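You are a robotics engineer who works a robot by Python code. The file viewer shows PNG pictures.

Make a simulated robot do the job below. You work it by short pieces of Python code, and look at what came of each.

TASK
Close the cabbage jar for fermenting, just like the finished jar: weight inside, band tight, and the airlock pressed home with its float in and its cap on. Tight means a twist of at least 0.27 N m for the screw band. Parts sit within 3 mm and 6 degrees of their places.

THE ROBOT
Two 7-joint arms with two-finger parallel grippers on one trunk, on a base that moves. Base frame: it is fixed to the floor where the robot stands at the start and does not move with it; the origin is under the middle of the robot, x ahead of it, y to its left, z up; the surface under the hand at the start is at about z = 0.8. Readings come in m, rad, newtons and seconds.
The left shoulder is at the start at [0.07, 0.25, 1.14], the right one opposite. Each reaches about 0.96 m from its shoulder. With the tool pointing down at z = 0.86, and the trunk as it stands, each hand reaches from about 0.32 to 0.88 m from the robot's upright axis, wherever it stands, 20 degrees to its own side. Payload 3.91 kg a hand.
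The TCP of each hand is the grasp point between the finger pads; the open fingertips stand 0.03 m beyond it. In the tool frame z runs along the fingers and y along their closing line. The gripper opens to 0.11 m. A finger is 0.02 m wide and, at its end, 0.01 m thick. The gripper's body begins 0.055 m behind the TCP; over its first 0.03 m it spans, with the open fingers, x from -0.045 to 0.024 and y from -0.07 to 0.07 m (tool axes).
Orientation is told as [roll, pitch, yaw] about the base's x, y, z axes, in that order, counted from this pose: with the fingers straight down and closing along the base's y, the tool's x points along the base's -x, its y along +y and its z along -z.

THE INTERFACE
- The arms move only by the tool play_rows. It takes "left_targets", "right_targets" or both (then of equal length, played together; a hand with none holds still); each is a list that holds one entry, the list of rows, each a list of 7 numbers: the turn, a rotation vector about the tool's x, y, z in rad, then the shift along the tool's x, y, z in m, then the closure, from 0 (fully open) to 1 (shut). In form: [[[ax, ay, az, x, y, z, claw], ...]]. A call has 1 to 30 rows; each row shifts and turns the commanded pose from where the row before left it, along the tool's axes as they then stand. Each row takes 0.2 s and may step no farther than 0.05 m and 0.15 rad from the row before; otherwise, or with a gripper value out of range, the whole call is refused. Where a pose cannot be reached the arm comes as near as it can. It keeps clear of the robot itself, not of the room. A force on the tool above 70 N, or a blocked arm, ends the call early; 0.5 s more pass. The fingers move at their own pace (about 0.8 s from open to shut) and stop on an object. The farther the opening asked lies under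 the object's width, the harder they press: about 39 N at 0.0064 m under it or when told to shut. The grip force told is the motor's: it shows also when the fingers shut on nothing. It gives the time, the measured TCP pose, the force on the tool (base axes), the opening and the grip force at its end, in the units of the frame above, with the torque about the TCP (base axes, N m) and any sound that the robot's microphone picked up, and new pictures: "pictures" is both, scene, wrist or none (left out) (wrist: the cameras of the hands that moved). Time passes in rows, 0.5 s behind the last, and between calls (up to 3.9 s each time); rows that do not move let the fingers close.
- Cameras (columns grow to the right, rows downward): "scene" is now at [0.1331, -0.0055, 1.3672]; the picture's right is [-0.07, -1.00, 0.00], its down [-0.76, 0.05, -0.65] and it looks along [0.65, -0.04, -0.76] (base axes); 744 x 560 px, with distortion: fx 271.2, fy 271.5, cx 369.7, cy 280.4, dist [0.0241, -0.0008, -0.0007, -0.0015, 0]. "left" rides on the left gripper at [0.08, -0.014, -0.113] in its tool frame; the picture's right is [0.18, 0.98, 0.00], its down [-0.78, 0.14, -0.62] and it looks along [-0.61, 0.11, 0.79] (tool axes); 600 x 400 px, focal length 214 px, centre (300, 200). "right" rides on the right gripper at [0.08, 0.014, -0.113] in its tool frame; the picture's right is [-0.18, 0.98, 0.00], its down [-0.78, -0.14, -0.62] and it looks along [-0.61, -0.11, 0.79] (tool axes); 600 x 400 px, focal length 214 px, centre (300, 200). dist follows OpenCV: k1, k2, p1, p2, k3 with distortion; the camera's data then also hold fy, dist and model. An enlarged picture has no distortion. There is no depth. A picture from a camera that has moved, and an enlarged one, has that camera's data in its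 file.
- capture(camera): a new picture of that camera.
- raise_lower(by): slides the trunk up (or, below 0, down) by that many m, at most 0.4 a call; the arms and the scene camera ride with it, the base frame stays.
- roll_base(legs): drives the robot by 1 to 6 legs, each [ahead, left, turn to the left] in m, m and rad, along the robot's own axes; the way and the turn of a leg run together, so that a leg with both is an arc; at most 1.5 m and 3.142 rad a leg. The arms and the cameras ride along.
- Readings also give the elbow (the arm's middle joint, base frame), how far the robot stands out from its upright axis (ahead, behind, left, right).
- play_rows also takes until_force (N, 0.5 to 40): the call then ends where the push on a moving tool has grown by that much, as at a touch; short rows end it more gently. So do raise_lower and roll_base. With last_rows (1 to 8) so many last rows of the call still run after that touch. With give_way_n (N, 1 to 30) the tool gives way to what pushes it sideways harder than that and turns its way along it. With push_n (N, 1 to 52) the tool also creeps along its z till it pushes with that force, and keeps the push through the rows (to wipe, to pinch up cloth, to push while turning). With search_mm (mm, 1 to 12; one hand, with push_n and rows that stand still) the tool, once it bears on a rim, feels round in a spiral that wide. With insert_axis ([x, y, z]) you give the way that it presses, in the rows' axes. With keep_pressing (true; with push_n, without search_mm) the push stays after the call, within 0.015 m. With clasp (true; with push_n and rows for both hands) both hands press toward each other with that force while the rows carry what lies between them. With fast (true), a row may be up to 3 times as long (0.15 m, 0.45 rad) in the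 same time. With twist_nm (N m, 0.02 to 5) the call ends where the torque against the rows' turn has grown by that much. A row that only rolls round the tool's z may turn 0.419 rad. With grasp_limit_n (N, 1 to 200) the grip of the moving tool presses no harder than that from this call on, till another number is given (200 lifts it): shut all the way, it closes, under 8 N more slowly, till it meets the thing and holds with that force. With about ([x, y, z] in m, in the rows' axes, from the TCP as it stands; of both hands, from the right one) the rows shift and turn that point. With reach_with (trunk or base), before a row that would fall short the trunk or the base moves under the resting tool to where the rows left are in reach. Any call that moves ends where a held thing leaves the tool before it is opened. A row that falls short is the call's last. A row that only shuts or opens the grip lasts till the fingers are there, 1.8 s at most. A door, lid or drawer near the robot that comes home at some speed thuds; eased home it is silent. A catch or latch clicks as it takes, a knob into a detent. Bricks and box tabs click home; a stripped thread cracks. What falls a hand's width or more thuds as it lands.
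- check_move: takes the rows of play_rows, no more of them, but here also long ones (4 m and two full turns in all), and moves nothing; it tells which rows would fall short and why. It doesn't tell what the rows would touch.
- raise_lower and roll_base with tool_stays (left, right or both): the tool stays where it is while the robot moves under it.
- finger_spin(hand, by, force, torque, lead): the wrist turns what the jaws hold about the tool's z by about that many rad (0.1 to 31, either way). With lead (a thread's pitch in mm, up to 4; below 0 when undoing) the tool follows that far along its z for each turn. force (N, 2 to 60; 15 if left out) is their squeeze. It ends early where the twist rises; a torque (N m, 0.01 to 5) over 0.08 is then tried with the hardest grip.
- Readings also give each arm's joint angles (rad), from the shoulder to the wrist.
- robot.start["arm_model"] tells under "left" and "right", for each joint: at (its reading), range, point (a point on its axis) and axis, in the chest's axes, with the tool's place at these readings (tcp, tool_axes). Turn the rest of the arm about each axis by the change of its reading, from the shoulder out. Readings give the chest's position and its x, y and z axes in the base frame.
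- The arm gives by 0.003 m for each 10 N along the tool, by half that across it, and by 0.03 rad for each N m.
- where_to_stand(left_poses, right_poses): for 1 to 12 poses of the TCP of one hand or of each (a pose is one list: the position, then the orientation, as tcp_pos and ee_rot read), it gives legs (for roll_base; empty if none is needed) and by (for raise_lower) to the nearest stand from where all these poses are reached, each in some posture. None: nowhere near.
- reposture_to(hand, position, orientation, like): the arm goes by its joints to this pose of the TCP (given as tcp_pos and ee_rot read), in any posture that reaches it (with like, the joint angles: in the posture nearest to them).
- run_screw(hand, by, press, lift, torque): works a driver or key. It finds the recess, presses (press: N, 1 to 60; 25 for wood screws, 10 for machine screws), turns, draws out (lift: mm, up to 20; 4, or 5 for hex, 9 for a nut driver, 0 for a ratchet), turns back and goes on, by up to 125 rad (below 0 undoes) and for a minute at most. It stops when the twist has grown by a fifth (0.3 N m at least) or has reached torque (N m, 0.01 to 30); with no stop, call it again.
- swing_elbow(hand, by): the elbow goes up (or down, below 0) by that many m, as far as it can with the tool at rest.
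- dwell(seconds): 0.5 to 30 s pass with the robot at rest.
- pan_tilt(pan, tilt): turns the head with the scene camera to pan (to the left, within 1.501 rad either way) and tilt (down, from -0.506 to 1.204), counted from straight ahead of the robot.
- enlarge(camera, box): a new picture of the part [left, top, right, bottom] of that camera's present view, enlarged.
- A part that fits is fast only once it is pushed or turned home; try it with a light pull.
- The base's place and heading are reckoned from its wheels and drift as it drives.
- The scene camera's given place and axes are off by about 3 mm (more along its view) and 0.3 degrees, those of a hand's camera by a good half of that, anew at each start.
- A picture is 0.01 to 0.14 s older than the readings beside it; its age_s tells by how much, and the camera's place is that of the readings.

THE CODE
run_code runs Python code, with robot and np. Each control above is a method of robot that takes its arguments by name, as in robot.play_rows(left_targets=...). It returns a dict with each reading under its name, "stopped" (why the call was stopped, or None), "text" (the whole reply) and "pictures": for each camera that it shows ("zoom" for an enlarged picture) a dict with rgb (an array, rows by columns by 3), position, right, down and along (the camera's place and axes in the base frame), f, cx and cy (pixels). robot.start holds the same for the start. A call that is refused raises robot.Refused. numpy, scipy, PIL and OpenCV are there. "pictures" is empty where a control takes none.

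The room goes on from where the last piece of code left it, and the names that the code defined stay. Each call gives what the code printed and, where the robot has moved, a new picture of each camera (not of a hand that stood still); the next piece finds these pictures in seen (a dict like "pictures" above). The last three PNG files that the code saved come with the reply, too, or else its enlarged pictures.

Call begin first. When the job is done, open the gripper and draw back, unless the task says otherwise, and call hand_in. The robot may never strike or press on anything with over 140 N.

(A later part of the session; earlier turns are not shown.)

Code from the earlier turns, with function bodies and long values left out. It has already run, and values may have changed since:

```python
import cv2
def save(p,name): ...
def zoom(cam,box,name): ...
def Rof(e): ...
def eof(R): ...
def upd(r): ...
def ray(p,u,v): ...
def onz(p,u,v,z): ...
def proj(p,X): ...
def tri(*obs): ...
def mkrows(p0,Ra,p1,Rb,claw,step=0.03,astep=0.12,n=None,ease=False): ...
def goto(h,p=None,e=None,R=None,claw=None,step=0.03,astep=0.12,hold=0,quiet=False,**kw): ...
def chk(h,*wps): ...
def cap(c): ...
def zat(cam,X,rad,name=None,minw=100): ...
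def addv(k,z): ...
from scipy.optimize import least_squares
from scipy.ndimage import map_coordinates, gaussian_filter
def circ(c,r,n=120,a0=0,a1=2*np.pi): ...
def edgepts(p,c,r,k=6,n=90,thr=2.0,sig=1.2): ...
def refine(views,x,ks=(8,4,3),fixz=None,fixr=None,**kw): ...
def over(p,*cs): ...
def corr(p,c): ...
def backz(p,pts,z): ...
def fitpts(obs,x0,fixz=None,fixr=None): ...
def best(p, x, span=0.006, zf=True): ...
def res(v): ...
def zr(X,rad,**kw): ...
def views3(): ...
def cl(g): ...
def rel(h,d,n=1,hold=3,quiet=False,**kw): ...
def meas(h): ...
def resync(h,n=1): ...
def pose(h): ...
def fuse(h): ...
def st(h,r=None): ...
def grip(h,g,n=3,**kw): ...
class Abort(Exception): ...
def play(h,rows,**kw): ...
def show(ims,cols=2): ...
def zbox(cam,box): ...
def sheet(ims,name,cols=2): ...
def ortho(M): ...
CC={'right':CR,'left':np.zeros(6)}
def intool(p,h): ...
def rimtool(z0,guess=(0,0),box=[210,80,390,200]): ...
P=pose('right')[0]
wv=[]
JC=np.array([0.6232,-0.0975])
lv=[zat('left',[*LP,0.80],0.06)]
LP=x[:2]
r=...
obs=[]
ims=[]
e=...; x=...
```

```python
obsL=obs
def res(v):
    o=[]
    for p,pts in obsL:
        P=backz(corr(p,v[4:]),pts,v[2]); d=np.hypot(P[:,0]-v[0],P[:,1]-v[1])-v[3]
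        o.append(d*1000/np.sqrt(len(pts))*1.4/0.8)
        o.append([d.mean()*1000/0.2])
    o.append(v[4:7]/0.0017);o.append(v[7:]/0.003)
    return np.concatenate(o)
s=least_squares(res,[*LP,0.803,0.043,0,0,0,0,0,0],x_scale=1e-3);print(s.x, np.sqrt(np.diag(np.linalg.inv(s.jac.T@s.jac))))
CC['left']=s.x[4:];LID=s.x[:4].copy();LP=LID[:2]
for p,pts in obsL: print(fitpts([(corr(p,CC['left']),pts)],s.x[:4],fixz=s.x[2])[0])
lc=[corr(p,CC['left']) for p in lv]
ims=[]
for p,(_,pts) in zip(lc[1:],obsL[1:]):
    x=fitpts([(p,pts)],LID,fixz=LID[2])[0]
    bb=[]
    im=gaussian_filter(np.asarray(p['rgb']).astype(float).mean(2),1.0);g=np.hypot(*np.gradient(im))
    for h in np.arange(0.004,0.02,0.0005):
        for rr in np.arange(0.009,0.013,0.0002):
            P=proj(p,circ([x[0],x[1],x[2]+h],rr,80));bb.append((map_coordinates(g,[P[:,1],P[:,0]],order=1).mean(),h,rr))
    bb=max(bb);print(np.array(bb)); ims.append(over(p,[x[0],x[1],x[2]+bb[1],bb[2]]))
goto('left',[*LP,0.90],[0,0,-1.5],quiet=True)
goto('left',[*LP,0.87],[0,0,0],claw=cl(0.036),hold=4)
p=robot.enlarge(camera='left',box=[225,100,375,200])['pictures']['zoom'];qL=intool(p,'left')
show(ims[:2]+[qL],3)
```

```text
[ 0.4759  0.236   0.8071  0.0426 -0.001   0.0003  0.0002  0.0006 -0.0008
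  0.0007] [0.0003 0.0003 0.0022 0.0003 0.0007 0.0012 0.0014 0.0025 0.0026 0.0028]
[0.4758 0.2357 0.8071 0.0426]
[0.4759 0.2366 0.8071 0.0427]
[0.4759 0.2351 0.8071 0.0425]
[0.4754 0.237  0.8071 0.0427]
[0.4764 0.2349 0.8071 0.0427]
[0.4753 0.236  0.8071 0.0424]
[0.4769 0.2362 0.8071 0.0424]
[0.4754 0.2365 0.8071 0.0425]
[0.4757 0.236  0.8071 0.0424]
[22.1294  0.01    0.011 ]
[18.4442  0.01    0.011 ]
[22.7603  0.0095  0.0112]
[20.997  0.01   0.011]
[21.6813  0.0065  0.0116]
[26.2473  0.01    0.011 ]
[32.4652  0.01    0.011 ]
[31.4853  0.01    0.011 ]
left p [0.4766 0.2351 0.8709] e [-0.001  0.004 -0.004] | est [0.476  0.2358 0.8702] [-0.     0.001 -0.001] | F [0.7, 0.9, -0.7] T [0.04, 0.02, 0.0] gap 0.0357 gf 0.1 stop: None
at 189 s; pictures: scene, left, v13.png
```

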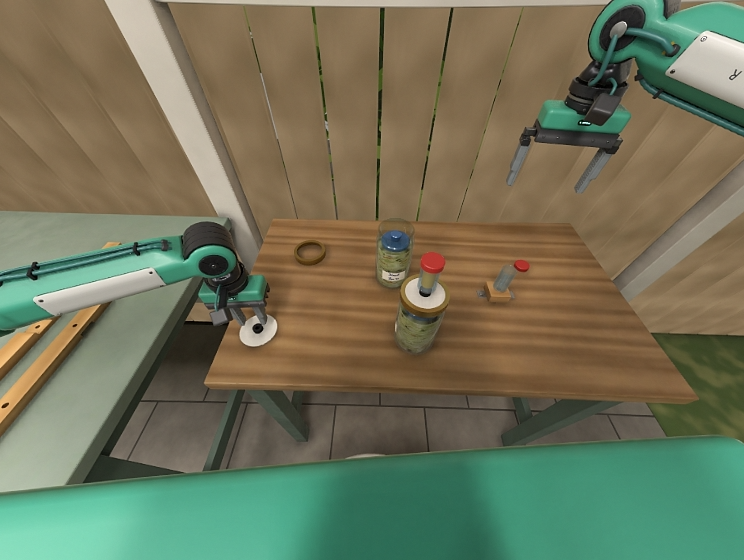

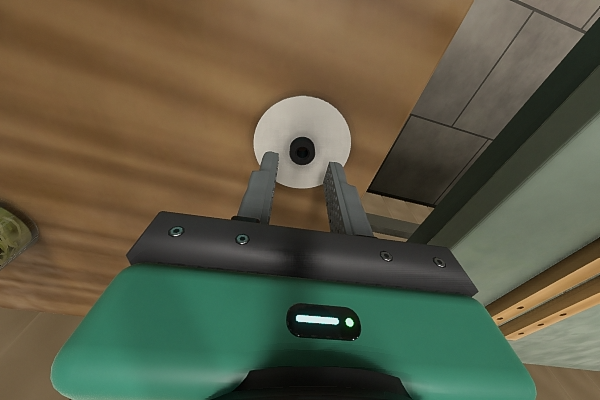

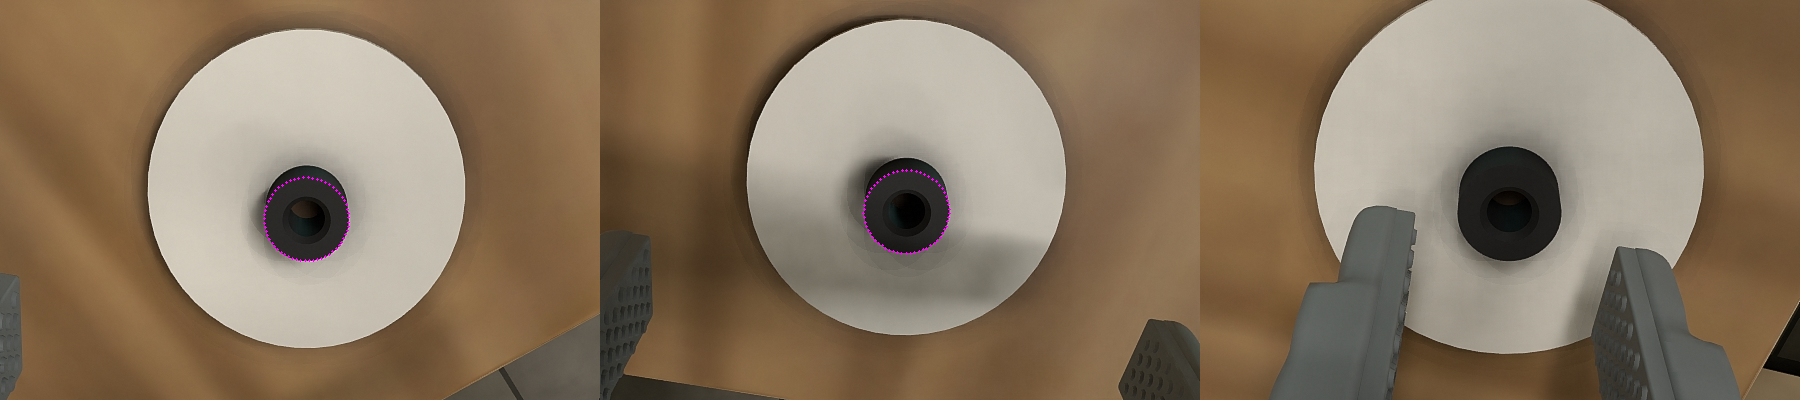

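```python
print('tips',backz(qL,[(215,212),(418,247)],0.032))
zt=pose('left')[0][2]-0.807
x=best(qL,np.array([0,0,zt,0.0426]),0.004); x,e=refine([qL],x,ks=(4,3),fixr=0.0426);print(x,e,zt)
goto('left',[*LP,0.85],[0,0,0],step=0.005,hold=2)
r=goto('left',[*LP,0.832],[0,0,0],step=0.001,until_force=2.0)
r=upd(robot.dwell(seconds=0.8));print(r['left_mean force']);st('left')
p=robot.enlarge(camera='left',box=[215,90,395,210])['pictures']['zoom'];qL=intool(p,'left')
x=best(qL,np.array([0,0,0.032,0.0426]),0.004); x,e=refine([qL],x,ks=(4,3),fixr=0.0426);print(x,e)
show([over(qL,x),zat('scene',[*LP,0.81],0.05)])
```

```text
tips [[ 0.0083 -0.018   0.032 ]
 [ 0.008   0.0205  0.032 ]]
[0.0005 0.0011 0.0639 0.0426] 0.16636210235438456 0.06317999999999979
left p [0.4768 0.2348 0.8504] e [0.002 0.    0.002] | est [0.476  0.2358 0.8501] [0. 0. 0.] | F [-0.7, 1.0, -0.1] T [0.03, -0.03, 0.05] gap 0.0357 gf 0.1 stop: None
left p [0.4761 0.2368 0.8365] e [0.002 0.    0.002] | est [0.4759 0.2359 0.8365] [-0.  0.  0.] | F [-0.5, -0.3, -0.7] T [0.01, 0.01, 0.0] gap 0.0357 gf 0.0 stop: stopped in row 17 (left hand): the force on the tool changed by as much as was asked; the commanded pose now lies on the row's line, as far along as the tool got
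[-0.2, 0.18, -0.1]
left p [0.4761 0.2369 0.8365] e [0.002 0.    0.002] | est [0.4759 0.2359 0.8365] [-0.  0.  0.] | F [-0.6, -0.8, 0.6] T [0.02, -0.02, 0.0] gap 0.0357 gf 0.1 stop: None
[-0.0003  0.0004  0.03    0.0426] 0.16765476854547173
at 196 s; pictures: scene, left, v14.png
```

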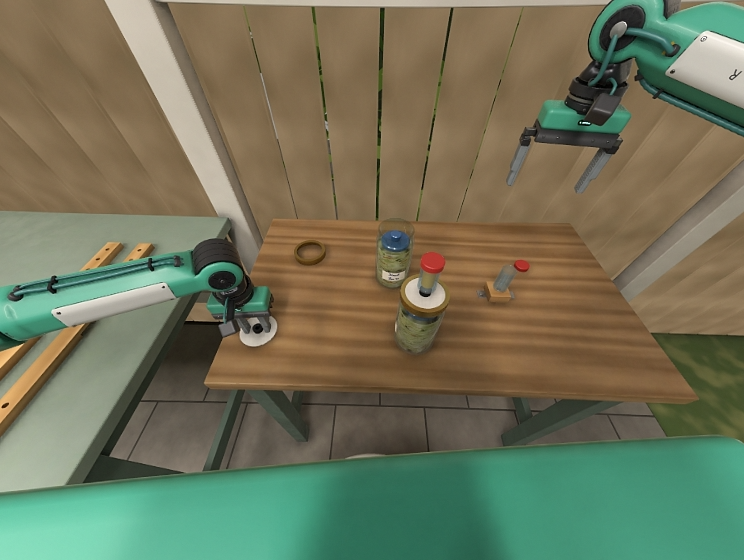

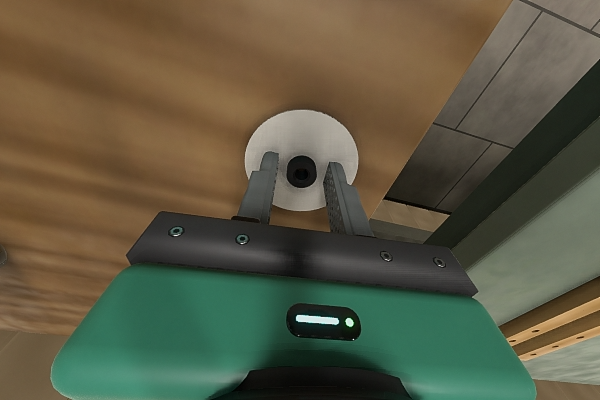

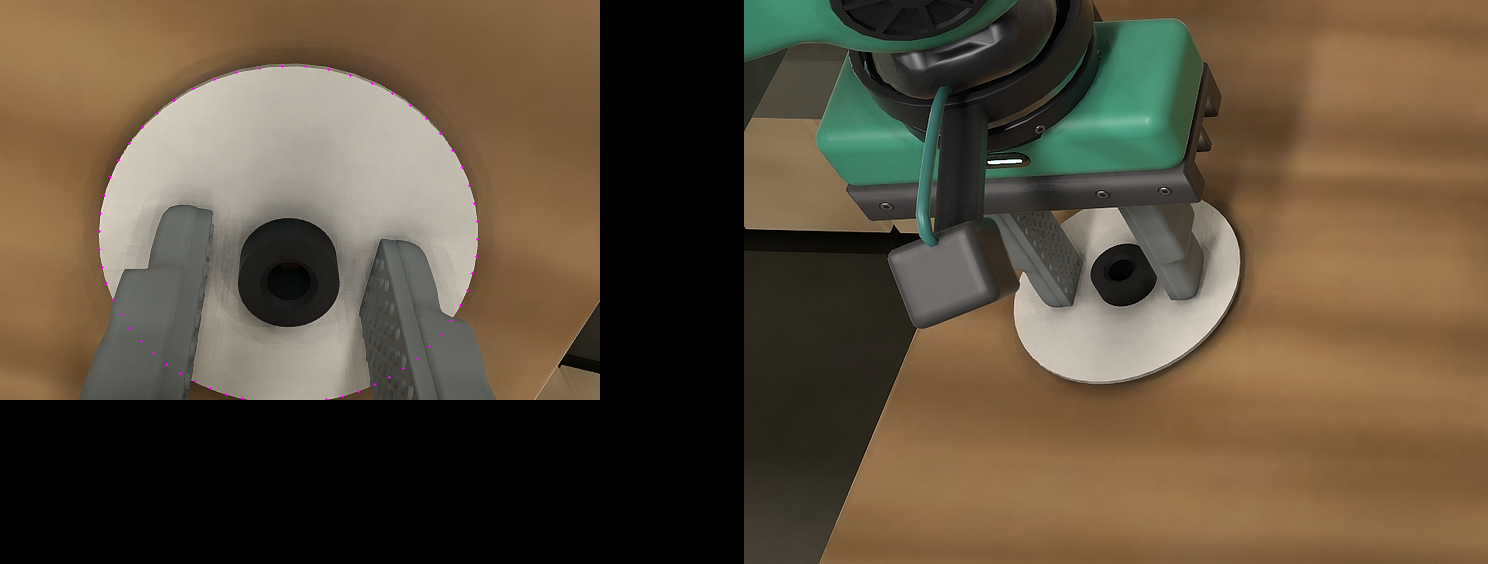

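```python
rel('left',[0,0,0.0005],hold=1,quiet=True)
grip('left',0.0,n=6,grasp_limit_n=200)
def ztool(h,box=[215,90,395,210]): return intool(robot.enlarge(camera=h,box=box)['pictures']['zoom'],h)
a=ztool('left')
rel('left',[0,0,0.004],n=2,hold=5)
for d in ([0.008,0,0.002],[-0.016,0,0],[0.008,-0.008,0],[0,0.008,0.002]): rel('left',d,n=1,hold=0,quiet=True)
r=upd(robot.dwell(seconds=2));st('left');print(r['left_mean force'],r['stopped'])
b=ztool('left')
for q in (a,b):
    x=best(q,np.array([0,0,0.031,0.0426]),0.004); x,e=refine([q],x,ks=(4,3),fixr=0.0426);print(x,e)
show([a,over(b,x),zat('scene',[*LP,0.81],0.05)])
```

```text
left p [0.4768 0.2366 0.8369] e [0.002 0.001 0.002] | est [0.4762 0.2362 0.8369] [0. 0. 0.] | F [-0.4, 0.7, -0.3] T [0.01, 0.09, -0.01] gap 0.0207 gf 39.4 stop: None
left p [0.4768 0.2361 0.8394] e [0.002 0.001 0.002] | est [0.4764 0.2362 0.8405] [0.001 0.    0.001] | F [-0.5, -0.1, 0.3] T [0.06, 0.03, -0.01] gap 0.0207 gf 39.4 stop: None
   meanF [0.04, 0.36, -0.12]
left p [0.477  0.237  0.8448] e [0.002 0.001 0.002] | est [0.4768 0.2366 0.8447] [0.001 0.    0.001] | F [0.0, -0.8, -0.1] T [0.0, 0.01, 0.0] gap 0.0207 gf 39.3 stop: None
[0.03, -0.06, -0.23] None
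[0.0005 0.0007 0.0301 0.0426] 0.18502518770982992
[0.0006 0.0007 0.0301 0.0426] 0.2069885657164861
at 204 s; pictures: scene, left, v15.png
```

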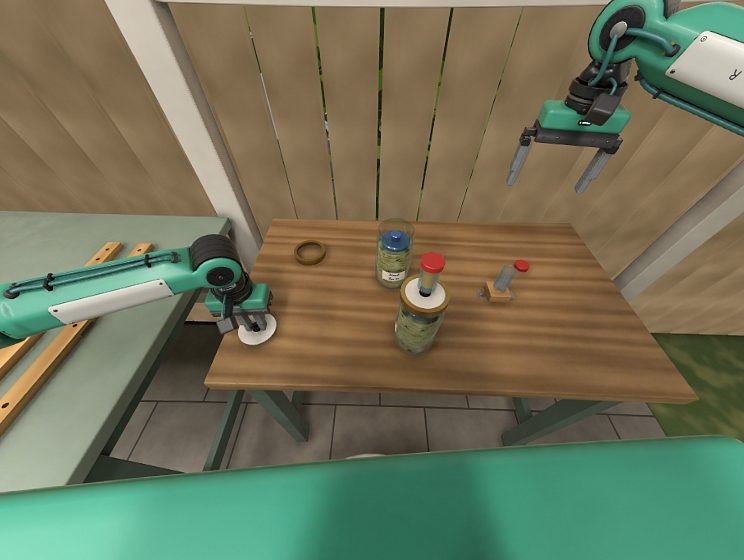

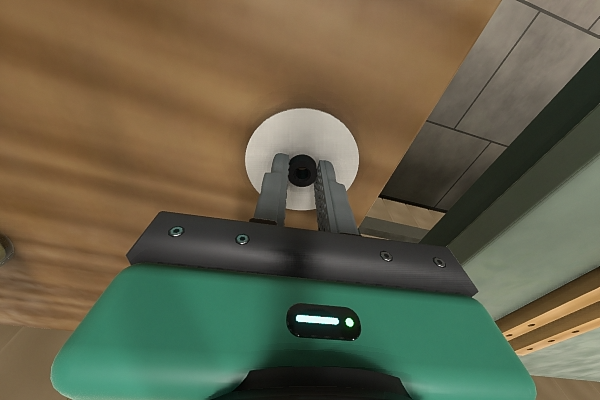

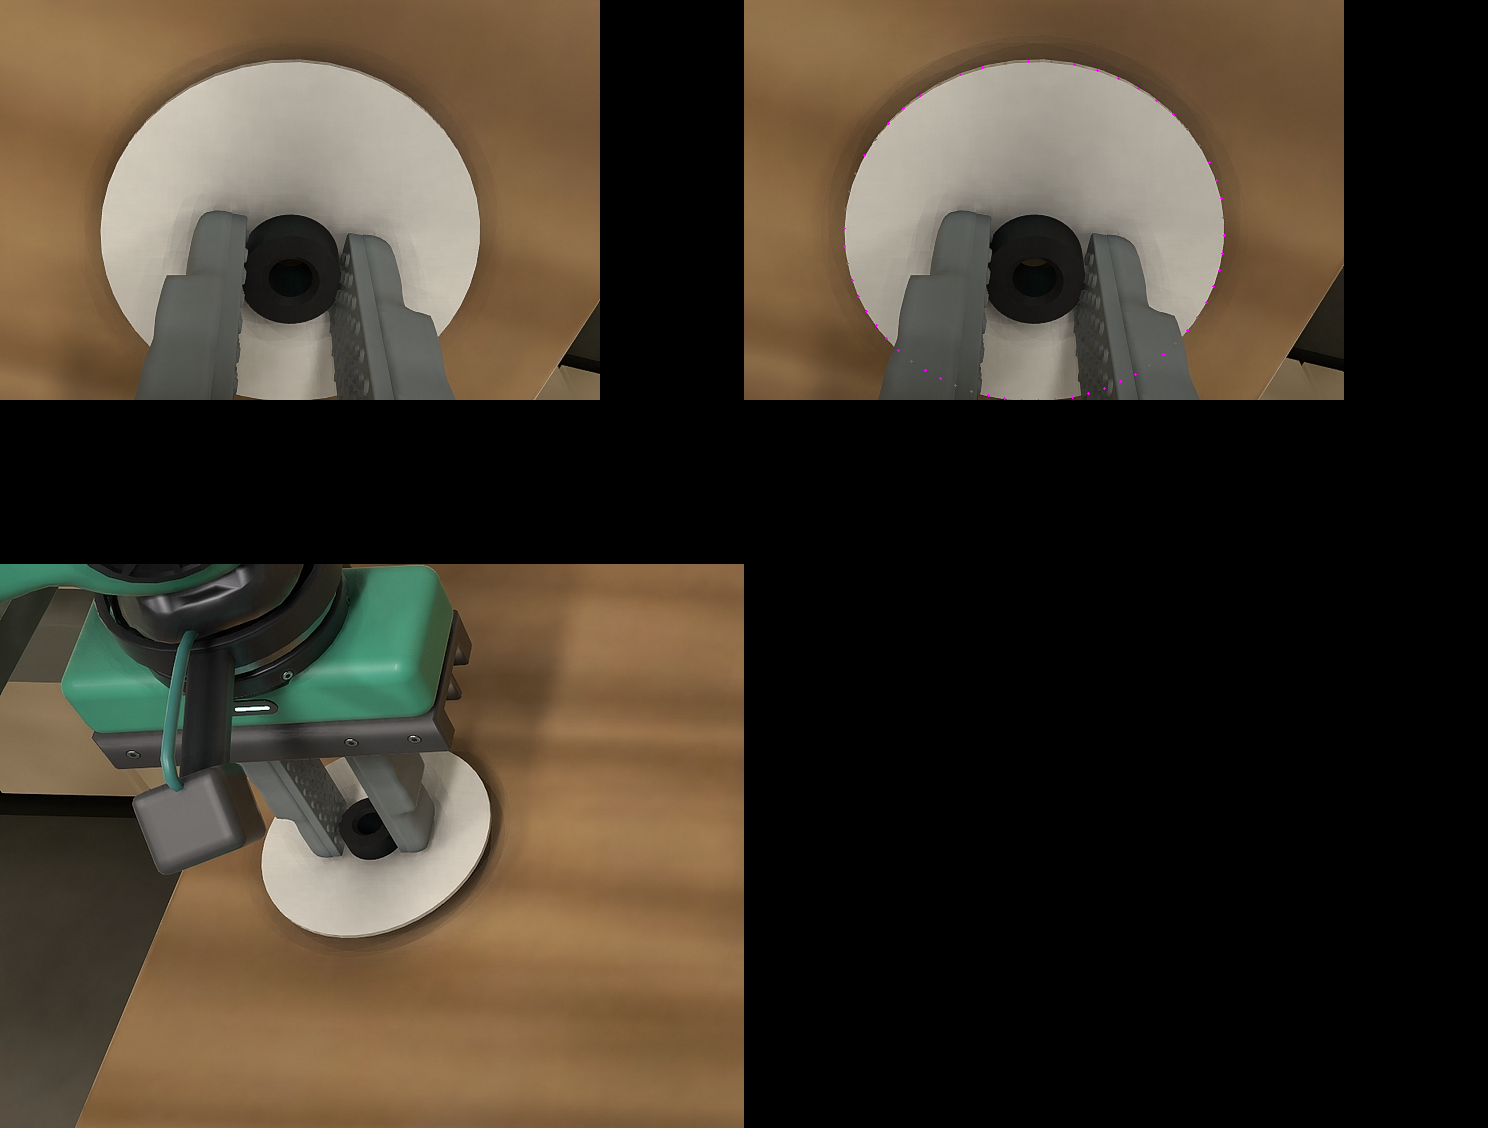

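```python
goto('left',[0.48,0.236,0.90],step=0.015,quiet=True)
goto('left',[0.56,0.14,1.05],[0,0,-0.3],step=0.02,quiet=True)
goto('left',[*JC,1.04],[0,0,-0.5],step=0.02,hold=3)
chk('right',([0.66,-0.30,1.0],[1.2,0,0]))
goto('right',[0.66,-0.30,1.0],[1.2,0,0],hold=3)
a=ztool('left',[200,70,410,210]);b=zr([*JC,0.985],0.05);c=zat('scene',[*JC,0.985],0.05)
show([a,b,c])
```

```text
left p [ 0.6241 -0.0966  1.0391] e [ 0.001 -0.003 -0.498] | est [ 0.6234 -0.0973  1.0398] [ 0.  -0.  -0.5] | F [0.4, 0.7, -0.2] T [-0.01, -0.02, -0.02] gap 0.0207 gf 39.7 stop: None
every row is in reach
right p [ 0.6605 -0.3018  1.0011] e [ 1.202  0.002 -0.005] | est [ 0.6601 -0.3004  1.0002] [ 1.2    0.    -0.001] | F [-0.5, 0.5, -0.3] T [0.02, -0.02, 0.0] gap 0.1096 gf 0.0 stop: None
at 215 s; pictures: scene, right, left, v16.png
```

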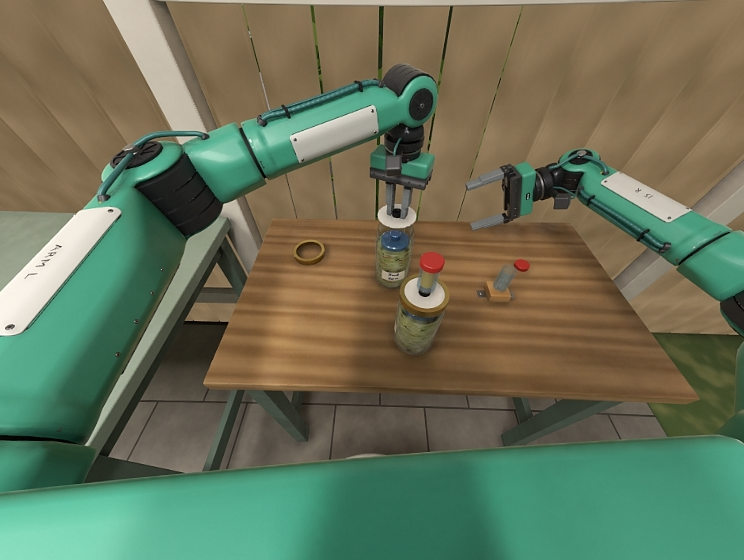

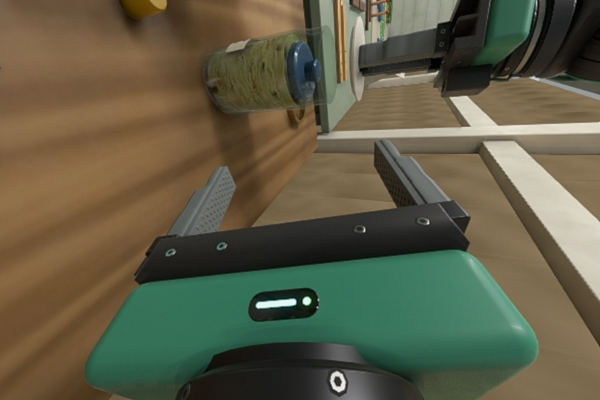

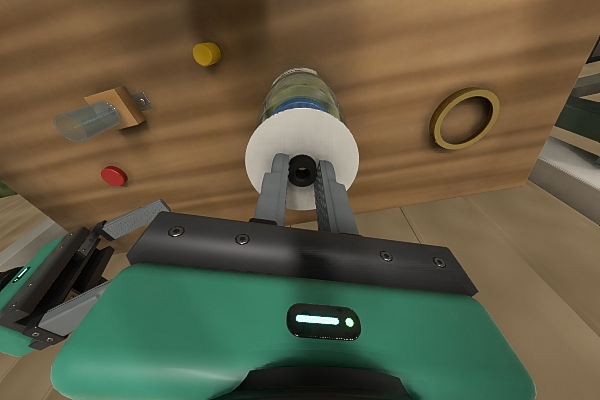

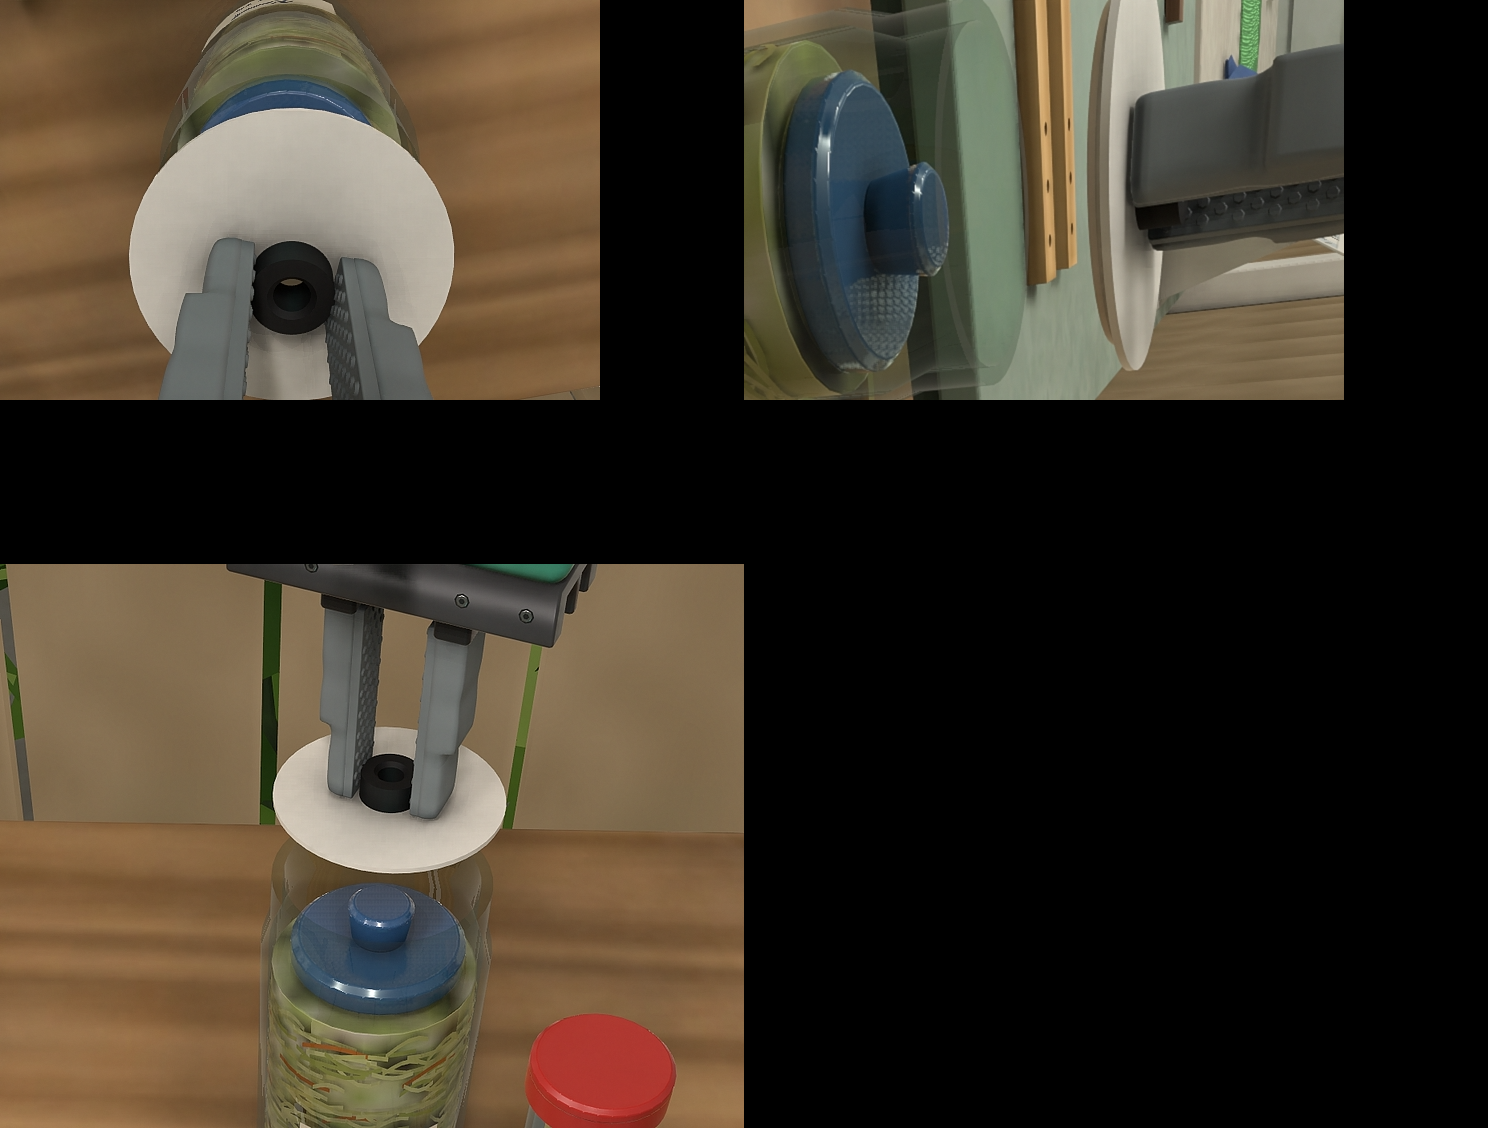

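```python
def upright(p,X,half,W=600,H=450):
    o=np.array(p['position']);a=np.array(X)-o;d=np.linalg.norm(a);a/=d
    rt=np.cross(a,[0,0,1.]);rt/=np.linalg.norm(rt);dn=np.cross(a,rt)
    f=W/2*d/half
    Kp=np.array([[p['f'],0,p['cx']],[0,p['f'],p['cy']],[0,0,1]]);Kq=np.array([[f,0,W/2],[0,f,H/2],[0,0,1]])
    Hm=Kq@np.stack([rt,dn,a])@np.stack([p['right'],p['down'],p['along']],1)@np.linalg.inv(Kp)
    im=cv2.warpPerspective(np.asarray(p['rgb']).astype(np.uint8),Hm,(W,H),flags=cv2.INTER_CUBIC)
    return dict(rgb=im,position=o,right=rt,down=dn,along=a,f=f,cx=W/2,cy=H/2)
def zc(h,X,rad): 
    z=zat(h,X,rad); return corr(z,CC[h]) if h!='scene' else z
def side(h,X,half,W=800,H=500): return upright(zc(h,X,half*1.25),X,half,W,H)
goto('left',[*JC,1.010],[0,0,-0.5],step=0.005,hold=3)
b=side('right',[*JC,0.965],0.055);c=side('scene',[*JC,0.965],0.055)
a=ztool('left',[200,70,410,210])
show([b,c,a])
```

```text
left p [ 0.6226 -0.0964  1.0085] e [ 0.001 -0.003 -0.5  ] | est [ 0.6231 -0.0973  1.0097] [ 0.  -0.  -0.5] | F [-0.3, -0.2, -0.2] T [0.03, -0.01, -0.03] gap 0.0207 gf 38.8 stop: None
at 217 s; pictures: scene, left, v17.png
```

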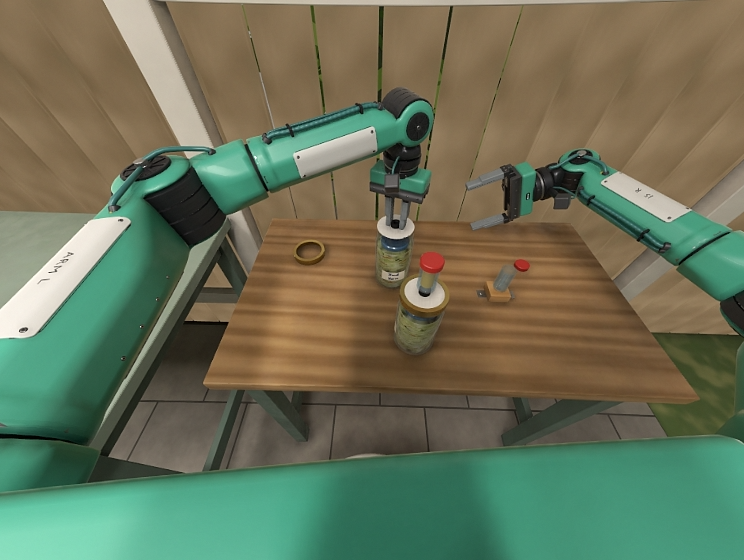

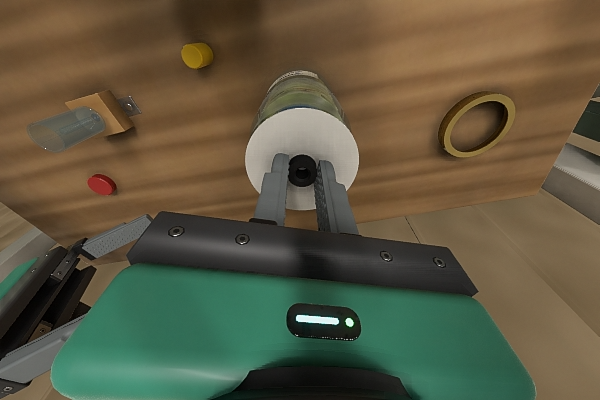

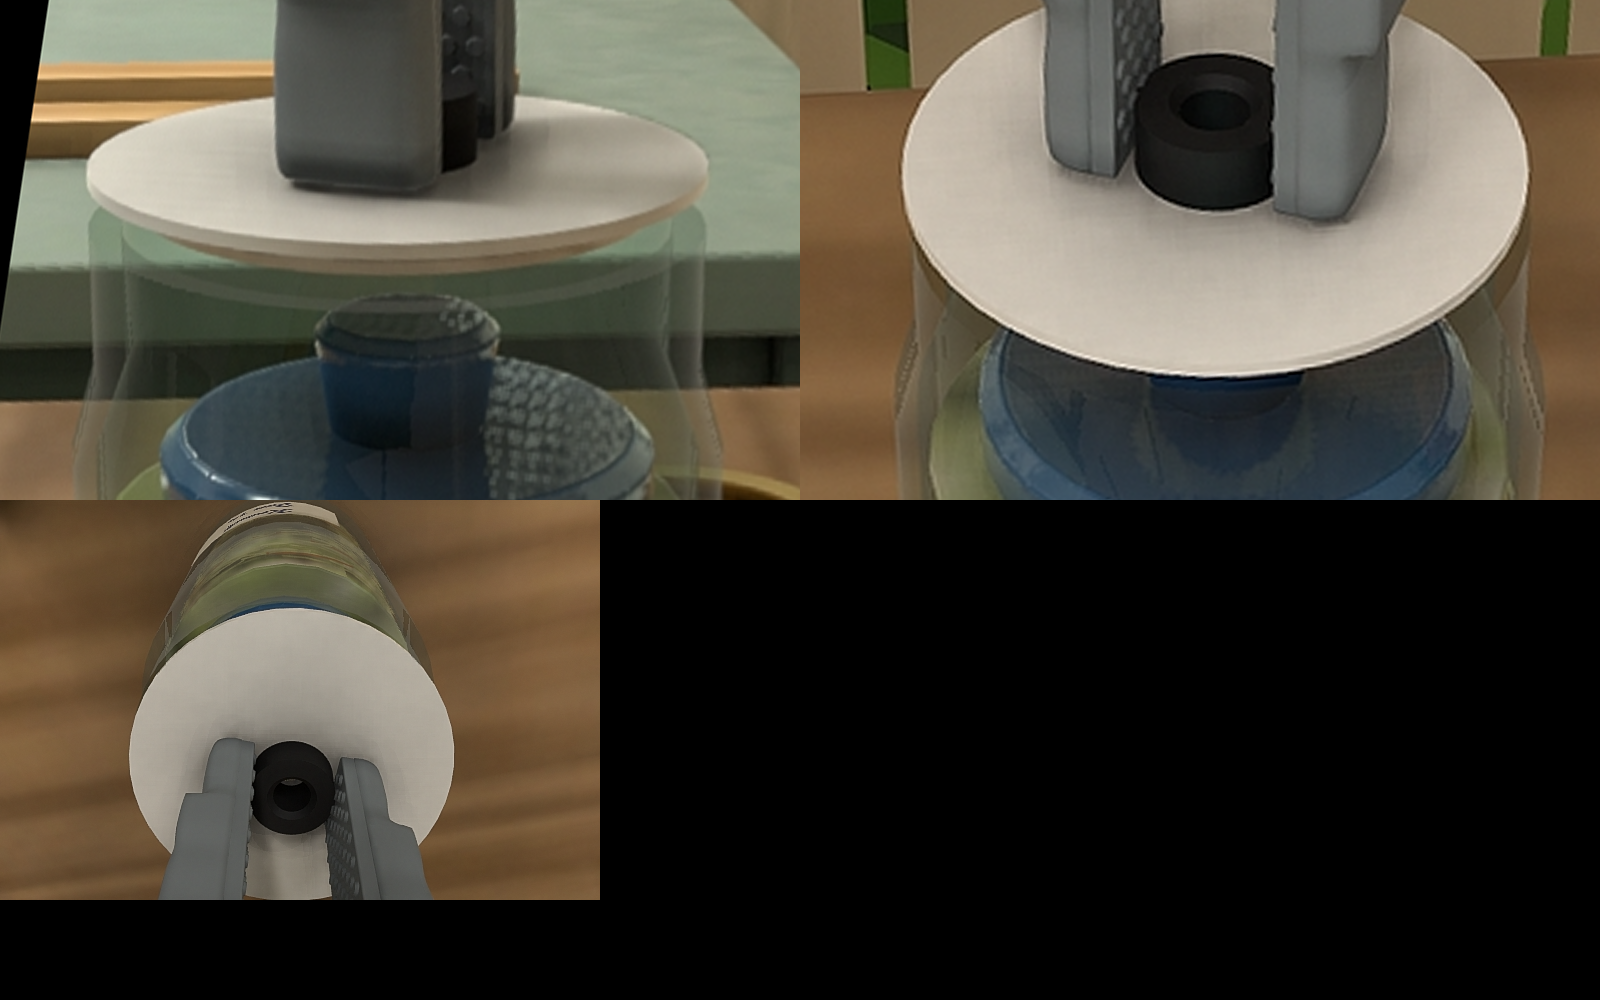

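```python
rel('left',[0,-0.0007,0],hold=2)
r=rel('left',[0,0,-0.014],n=14,hold=0,until_force=3)
r=upd(robot.dwell(seconds=0.8));print(r['left_mean force']);st('left')
b=side('right',[*JC,0.965],0.055);c=side('scene',[*JC,0.965],0.055)
show([b,c])
```

```text
left p [ 0.6223 -0.0969  1.0088] e [ 0.001 -0.003 -0.5  ] | est [ 0.6229 -0.0978  1.0095] [ 0.    -0.001 -0.5  ] | F [-0.1, 0.2, 0.4] T [0.0, 0.02, -0.03] gap 0.0207 gf 38.4 stop: None
   meanF [-0.06, 0.12, -0.08]
left p [ 0.623  -0.0979  1.0031] e [ 0.001 -0.001 -0.5  ] | est [ 0.6229 -0.0978  1.0031] [ 0.    -0.001 -0.5  ] | F [-0.2, -0.3, 0.3] T [0.03, -0.01, 0.0] gap 0.0207 gf 39.1 stop: stopped in row 9 (left hand): the force on the tool changed by as much as was asked; the commanded pose now lies on the row's line, as far along as the tool got
[0.08, 0.06, 0.17]
left p [ 0.623  -0.0976  1.0032] e [ 0.001 -0.003 -0.498] | est [ 0.6229 -0.0978  1.0031] [ 0.    -0.001 -0.5  ] | F [0.1, 0.3, -0.9] T [-0.04, -0.02, 0.0] gap 0.0207 gf 39.5 stop: None
at 221 s; pictures: scene, left, v18.png
```

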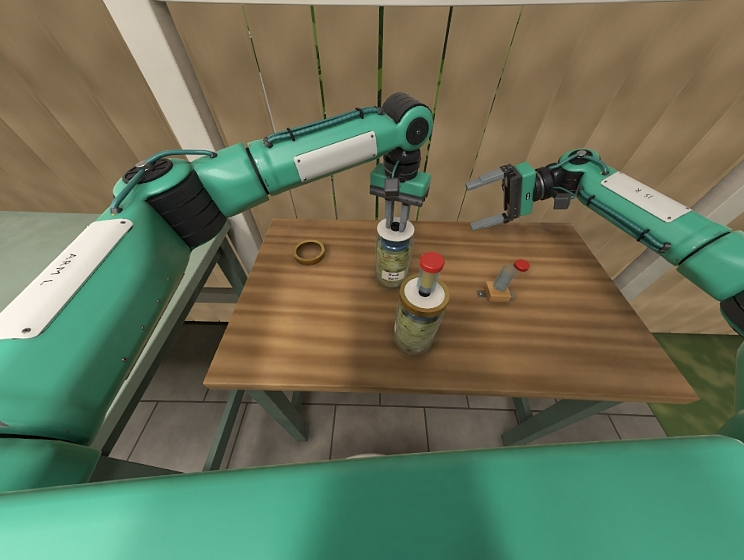

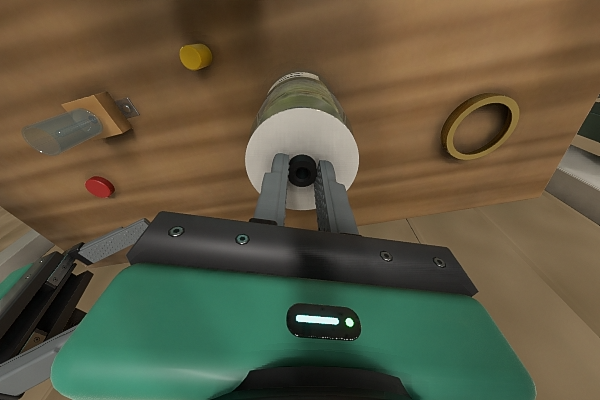

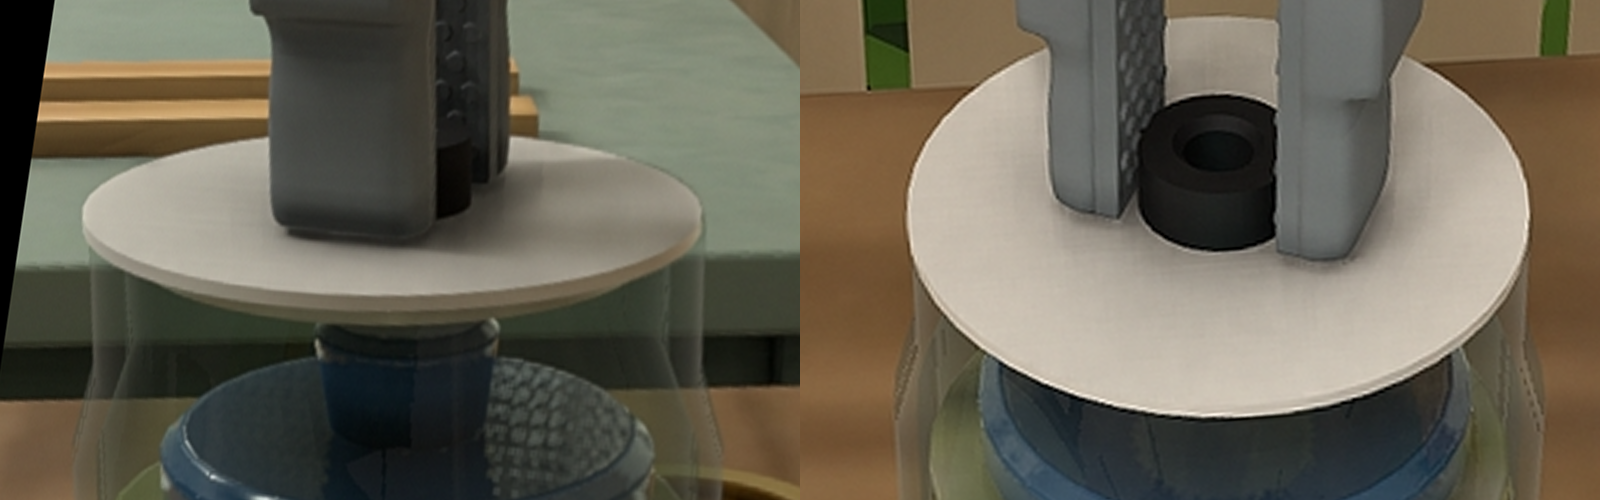

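```python
rel('left',[0.0007,-0.0002,0],hold=2)
rel('left',[0,0,-0.0015],n=2,hold=4)
rel('left',[0,0,0.0007],n=1,hold=3)
for g in (0.020,0.026,0.04): grip('left',g,n=2)
P=pose('left')[0]
goto('left',[P[0],P[1],1.06],step=0.008,hold=2)
b=side('right',[*JC,0.965],0.055);c=side('scene',[*JC,0.965],0.055)
show([b,c])
```

```text
left p [ 0.623  -0.0975  1.0031] e [ 0.001 -0.003 -0.498] | est [ 0.6234 -0.0978  1.0031] [ 0.    -0.001 -0.5  ] | F [1.2, -0.4, 0.5] T [-0.01, 0.02, -0.03] gap 0.0207 gf 39.1 stop: None
   meanF [0.26, -0.52, 0.01]
left p [ 0.6222 -0.0986  1.0023] e [ 0.001 -0.003 -0.5  ] | est [ 0.6234 -0.0978  1.0016] [ 0.    -0.001 -0.5  ] | F [-0.9, 0.5, 2.6] T [-0.02, 0.01, -0.01] gap 0.0207 gf 39.0 stop: None
   meanF [0.16, 0.6, 2.46]
left p [ 0.6224 -0.0987  1.0023] e [ 0.001 -0.003 -0.5  ] | est [ 0.6234 -0.0978  1.0023] [ 0.    -0.001 -0.5  ] | F [-0.2, 0.7, 0.0] T [-0.04, 0.01, 0.02] gap 0.0207 gf 38.9 stop: None
   meanF [-0.04, -0.17, 0.47]
left p [ 0.6227 -0.0986  1.0024] e [ 0.001 -0.001 -0.5  ] | est [ 0.6232 -0.098   1.0023] [ 0.    -0.001 -0.5  ] | F [0.0, 0.7, 0.5] T [0.0, -0.01, 0.03] gap 0.0214 gf 6.8 stop: None
left p [ 0.6226 -0.0982  1.0021] e [-0.001  0.    -0.5  ] | est [ 0.6231 -0.098   1.0023] [ 0.    -0.001 -0.5  ] | F [-0.7, -1.8, -0.2] T [0.0, -0.01, 0.01] gap 0.0254 gf 0.0 stop: None
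left p [ 0.6229 -0.0982  1.002 ] e [-0.001  0.002 -0.5  ] | est [ 0.6231 -0.098   1.0023] [ 0.    -0.001 -0.5  ] | F [-0.4, 0.7, 0.2] T [0.0, 0.0, 0.02] gap 0.0406 gf 0.1 stop: None
left p [ 0.6237 -0.0981  1.0594] e [-0.001  0.    -0.498] | est [ 0.6232 -0.0981  1.0599] [ 0.    -0.001 -0.5  ] | F [0.0, 0.3, -0.6] T [0.01, -0.01, 0.0] gap 0.0406 gf 0.1 stop: None
at 228 s; pictures: scene, left, v19.png
```

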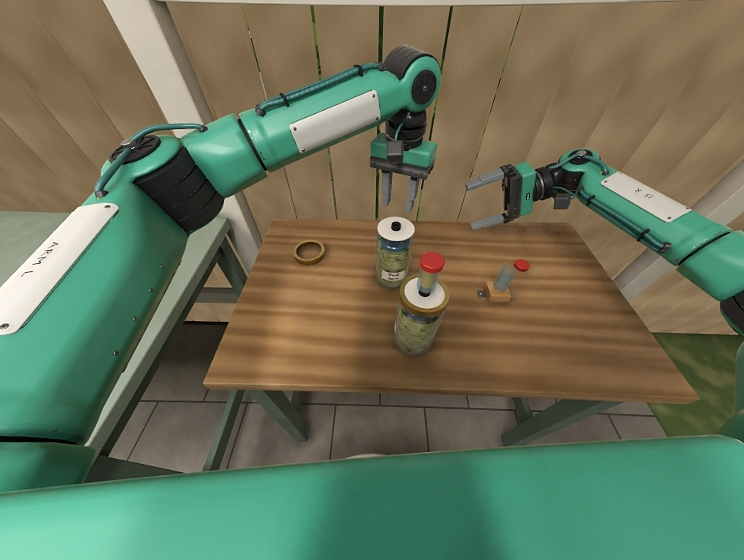

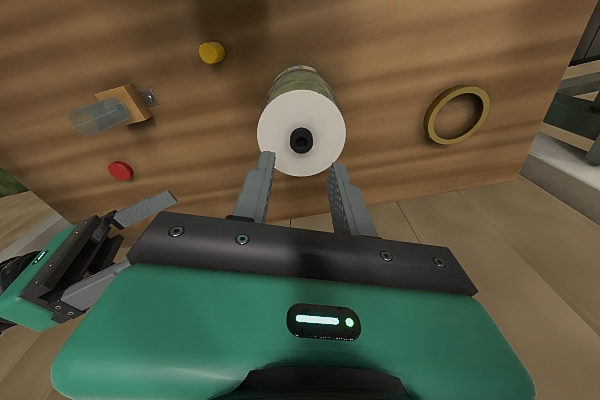

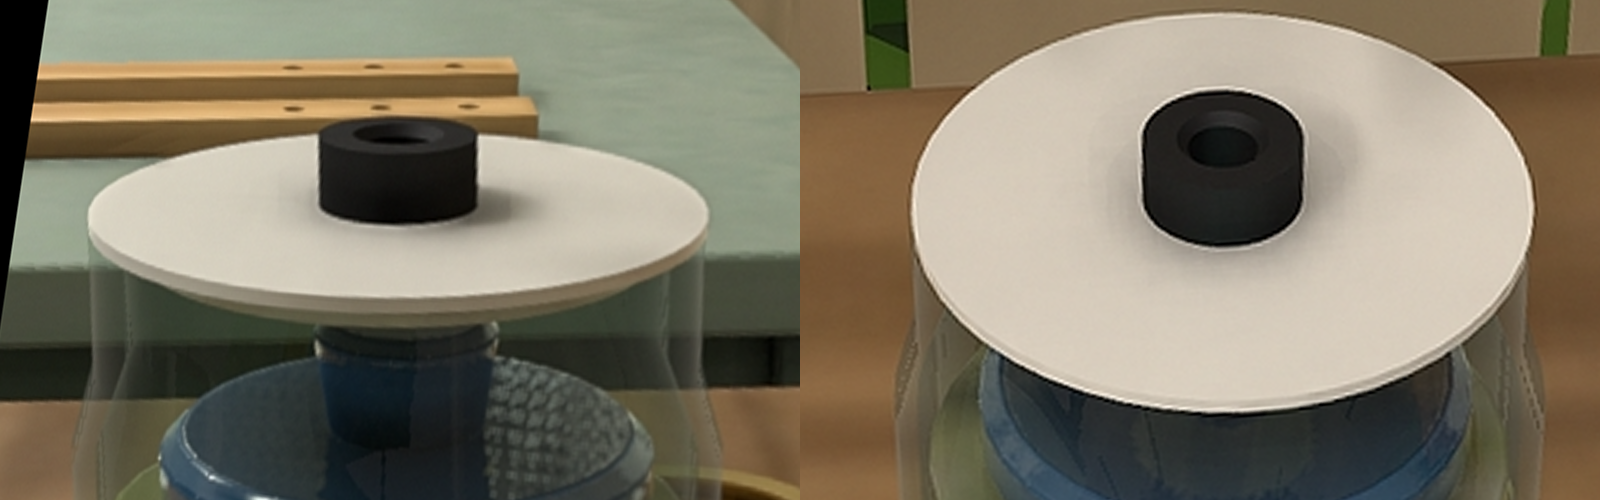

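```python
BP=np.array([0.733,0.137])
grip('left',0.11,n=2)
goto('left',[0.66,0.05,1.06],[0,0,-0.5],quiet=True)
bv=[]
for yaw,z,back in [(-1.6,0.95,0.0),(0.0,0.92,0.0),(1.2,0.93,0.0)]:
    p=[BP[0]-back*np.cos(yaw),BP[1]-back*np.sin(yaw),z]
    r=goto('left',p,[0,0,yaw],hold=3)
    bv.append(zc('left',[*BP,0.81],0.06))
show(bv,3)
FJ=np.array([0.432,-0.128])
show([side('scene',[*FJ,1.0],0.08,W=700,H=700)],1)
```

```text
left p [ 0.6227 -0.0973  1.061 ] e [ 0.002  0.004 -0.501] | est [ 0.6231 -0.0979  1.0601] [ 0.  -0.  -0.5] | F [0.7, 0.0, 0.0] T [-0.02, -0.03, 0.01] gap 0.1097 gf 0.0 stop: None
left p [0.7348 0.1365 0.9487] e [ 0.001  0.006 -1.599] | est [0.7334 0.1369 0.9497] [ 0.     0.001 -1.6  ] | F [0.2, 0.5, -0.3] T [0.0, 0.04, 0.0] gap 0.1097 gf 0.2 stop: None
left p [0.7323 0.1383 0.9206] e [0.001 0.002 0.   ] | est [0.7329 0.1373 0.9201] [ 0.  0. -0.] | F [-0.4, -0.3, -0.4] T [0.0, 0.0, -0.03] gap 0.1097 gf 0.1 stop: None
left p [0.7337 0.1368 0.9295] e [0.001 0.001 1.2  ] | est [0.7331 0.137  0.9299] [0.  0.  1.2] | F [0.8, 0.2, -0.1] T [-0.03, 0.01, 0.03] gap 0.1097 gf 0.0 stop: None
at 240 s; pictures: scene, left, v20.png, v21.png
```

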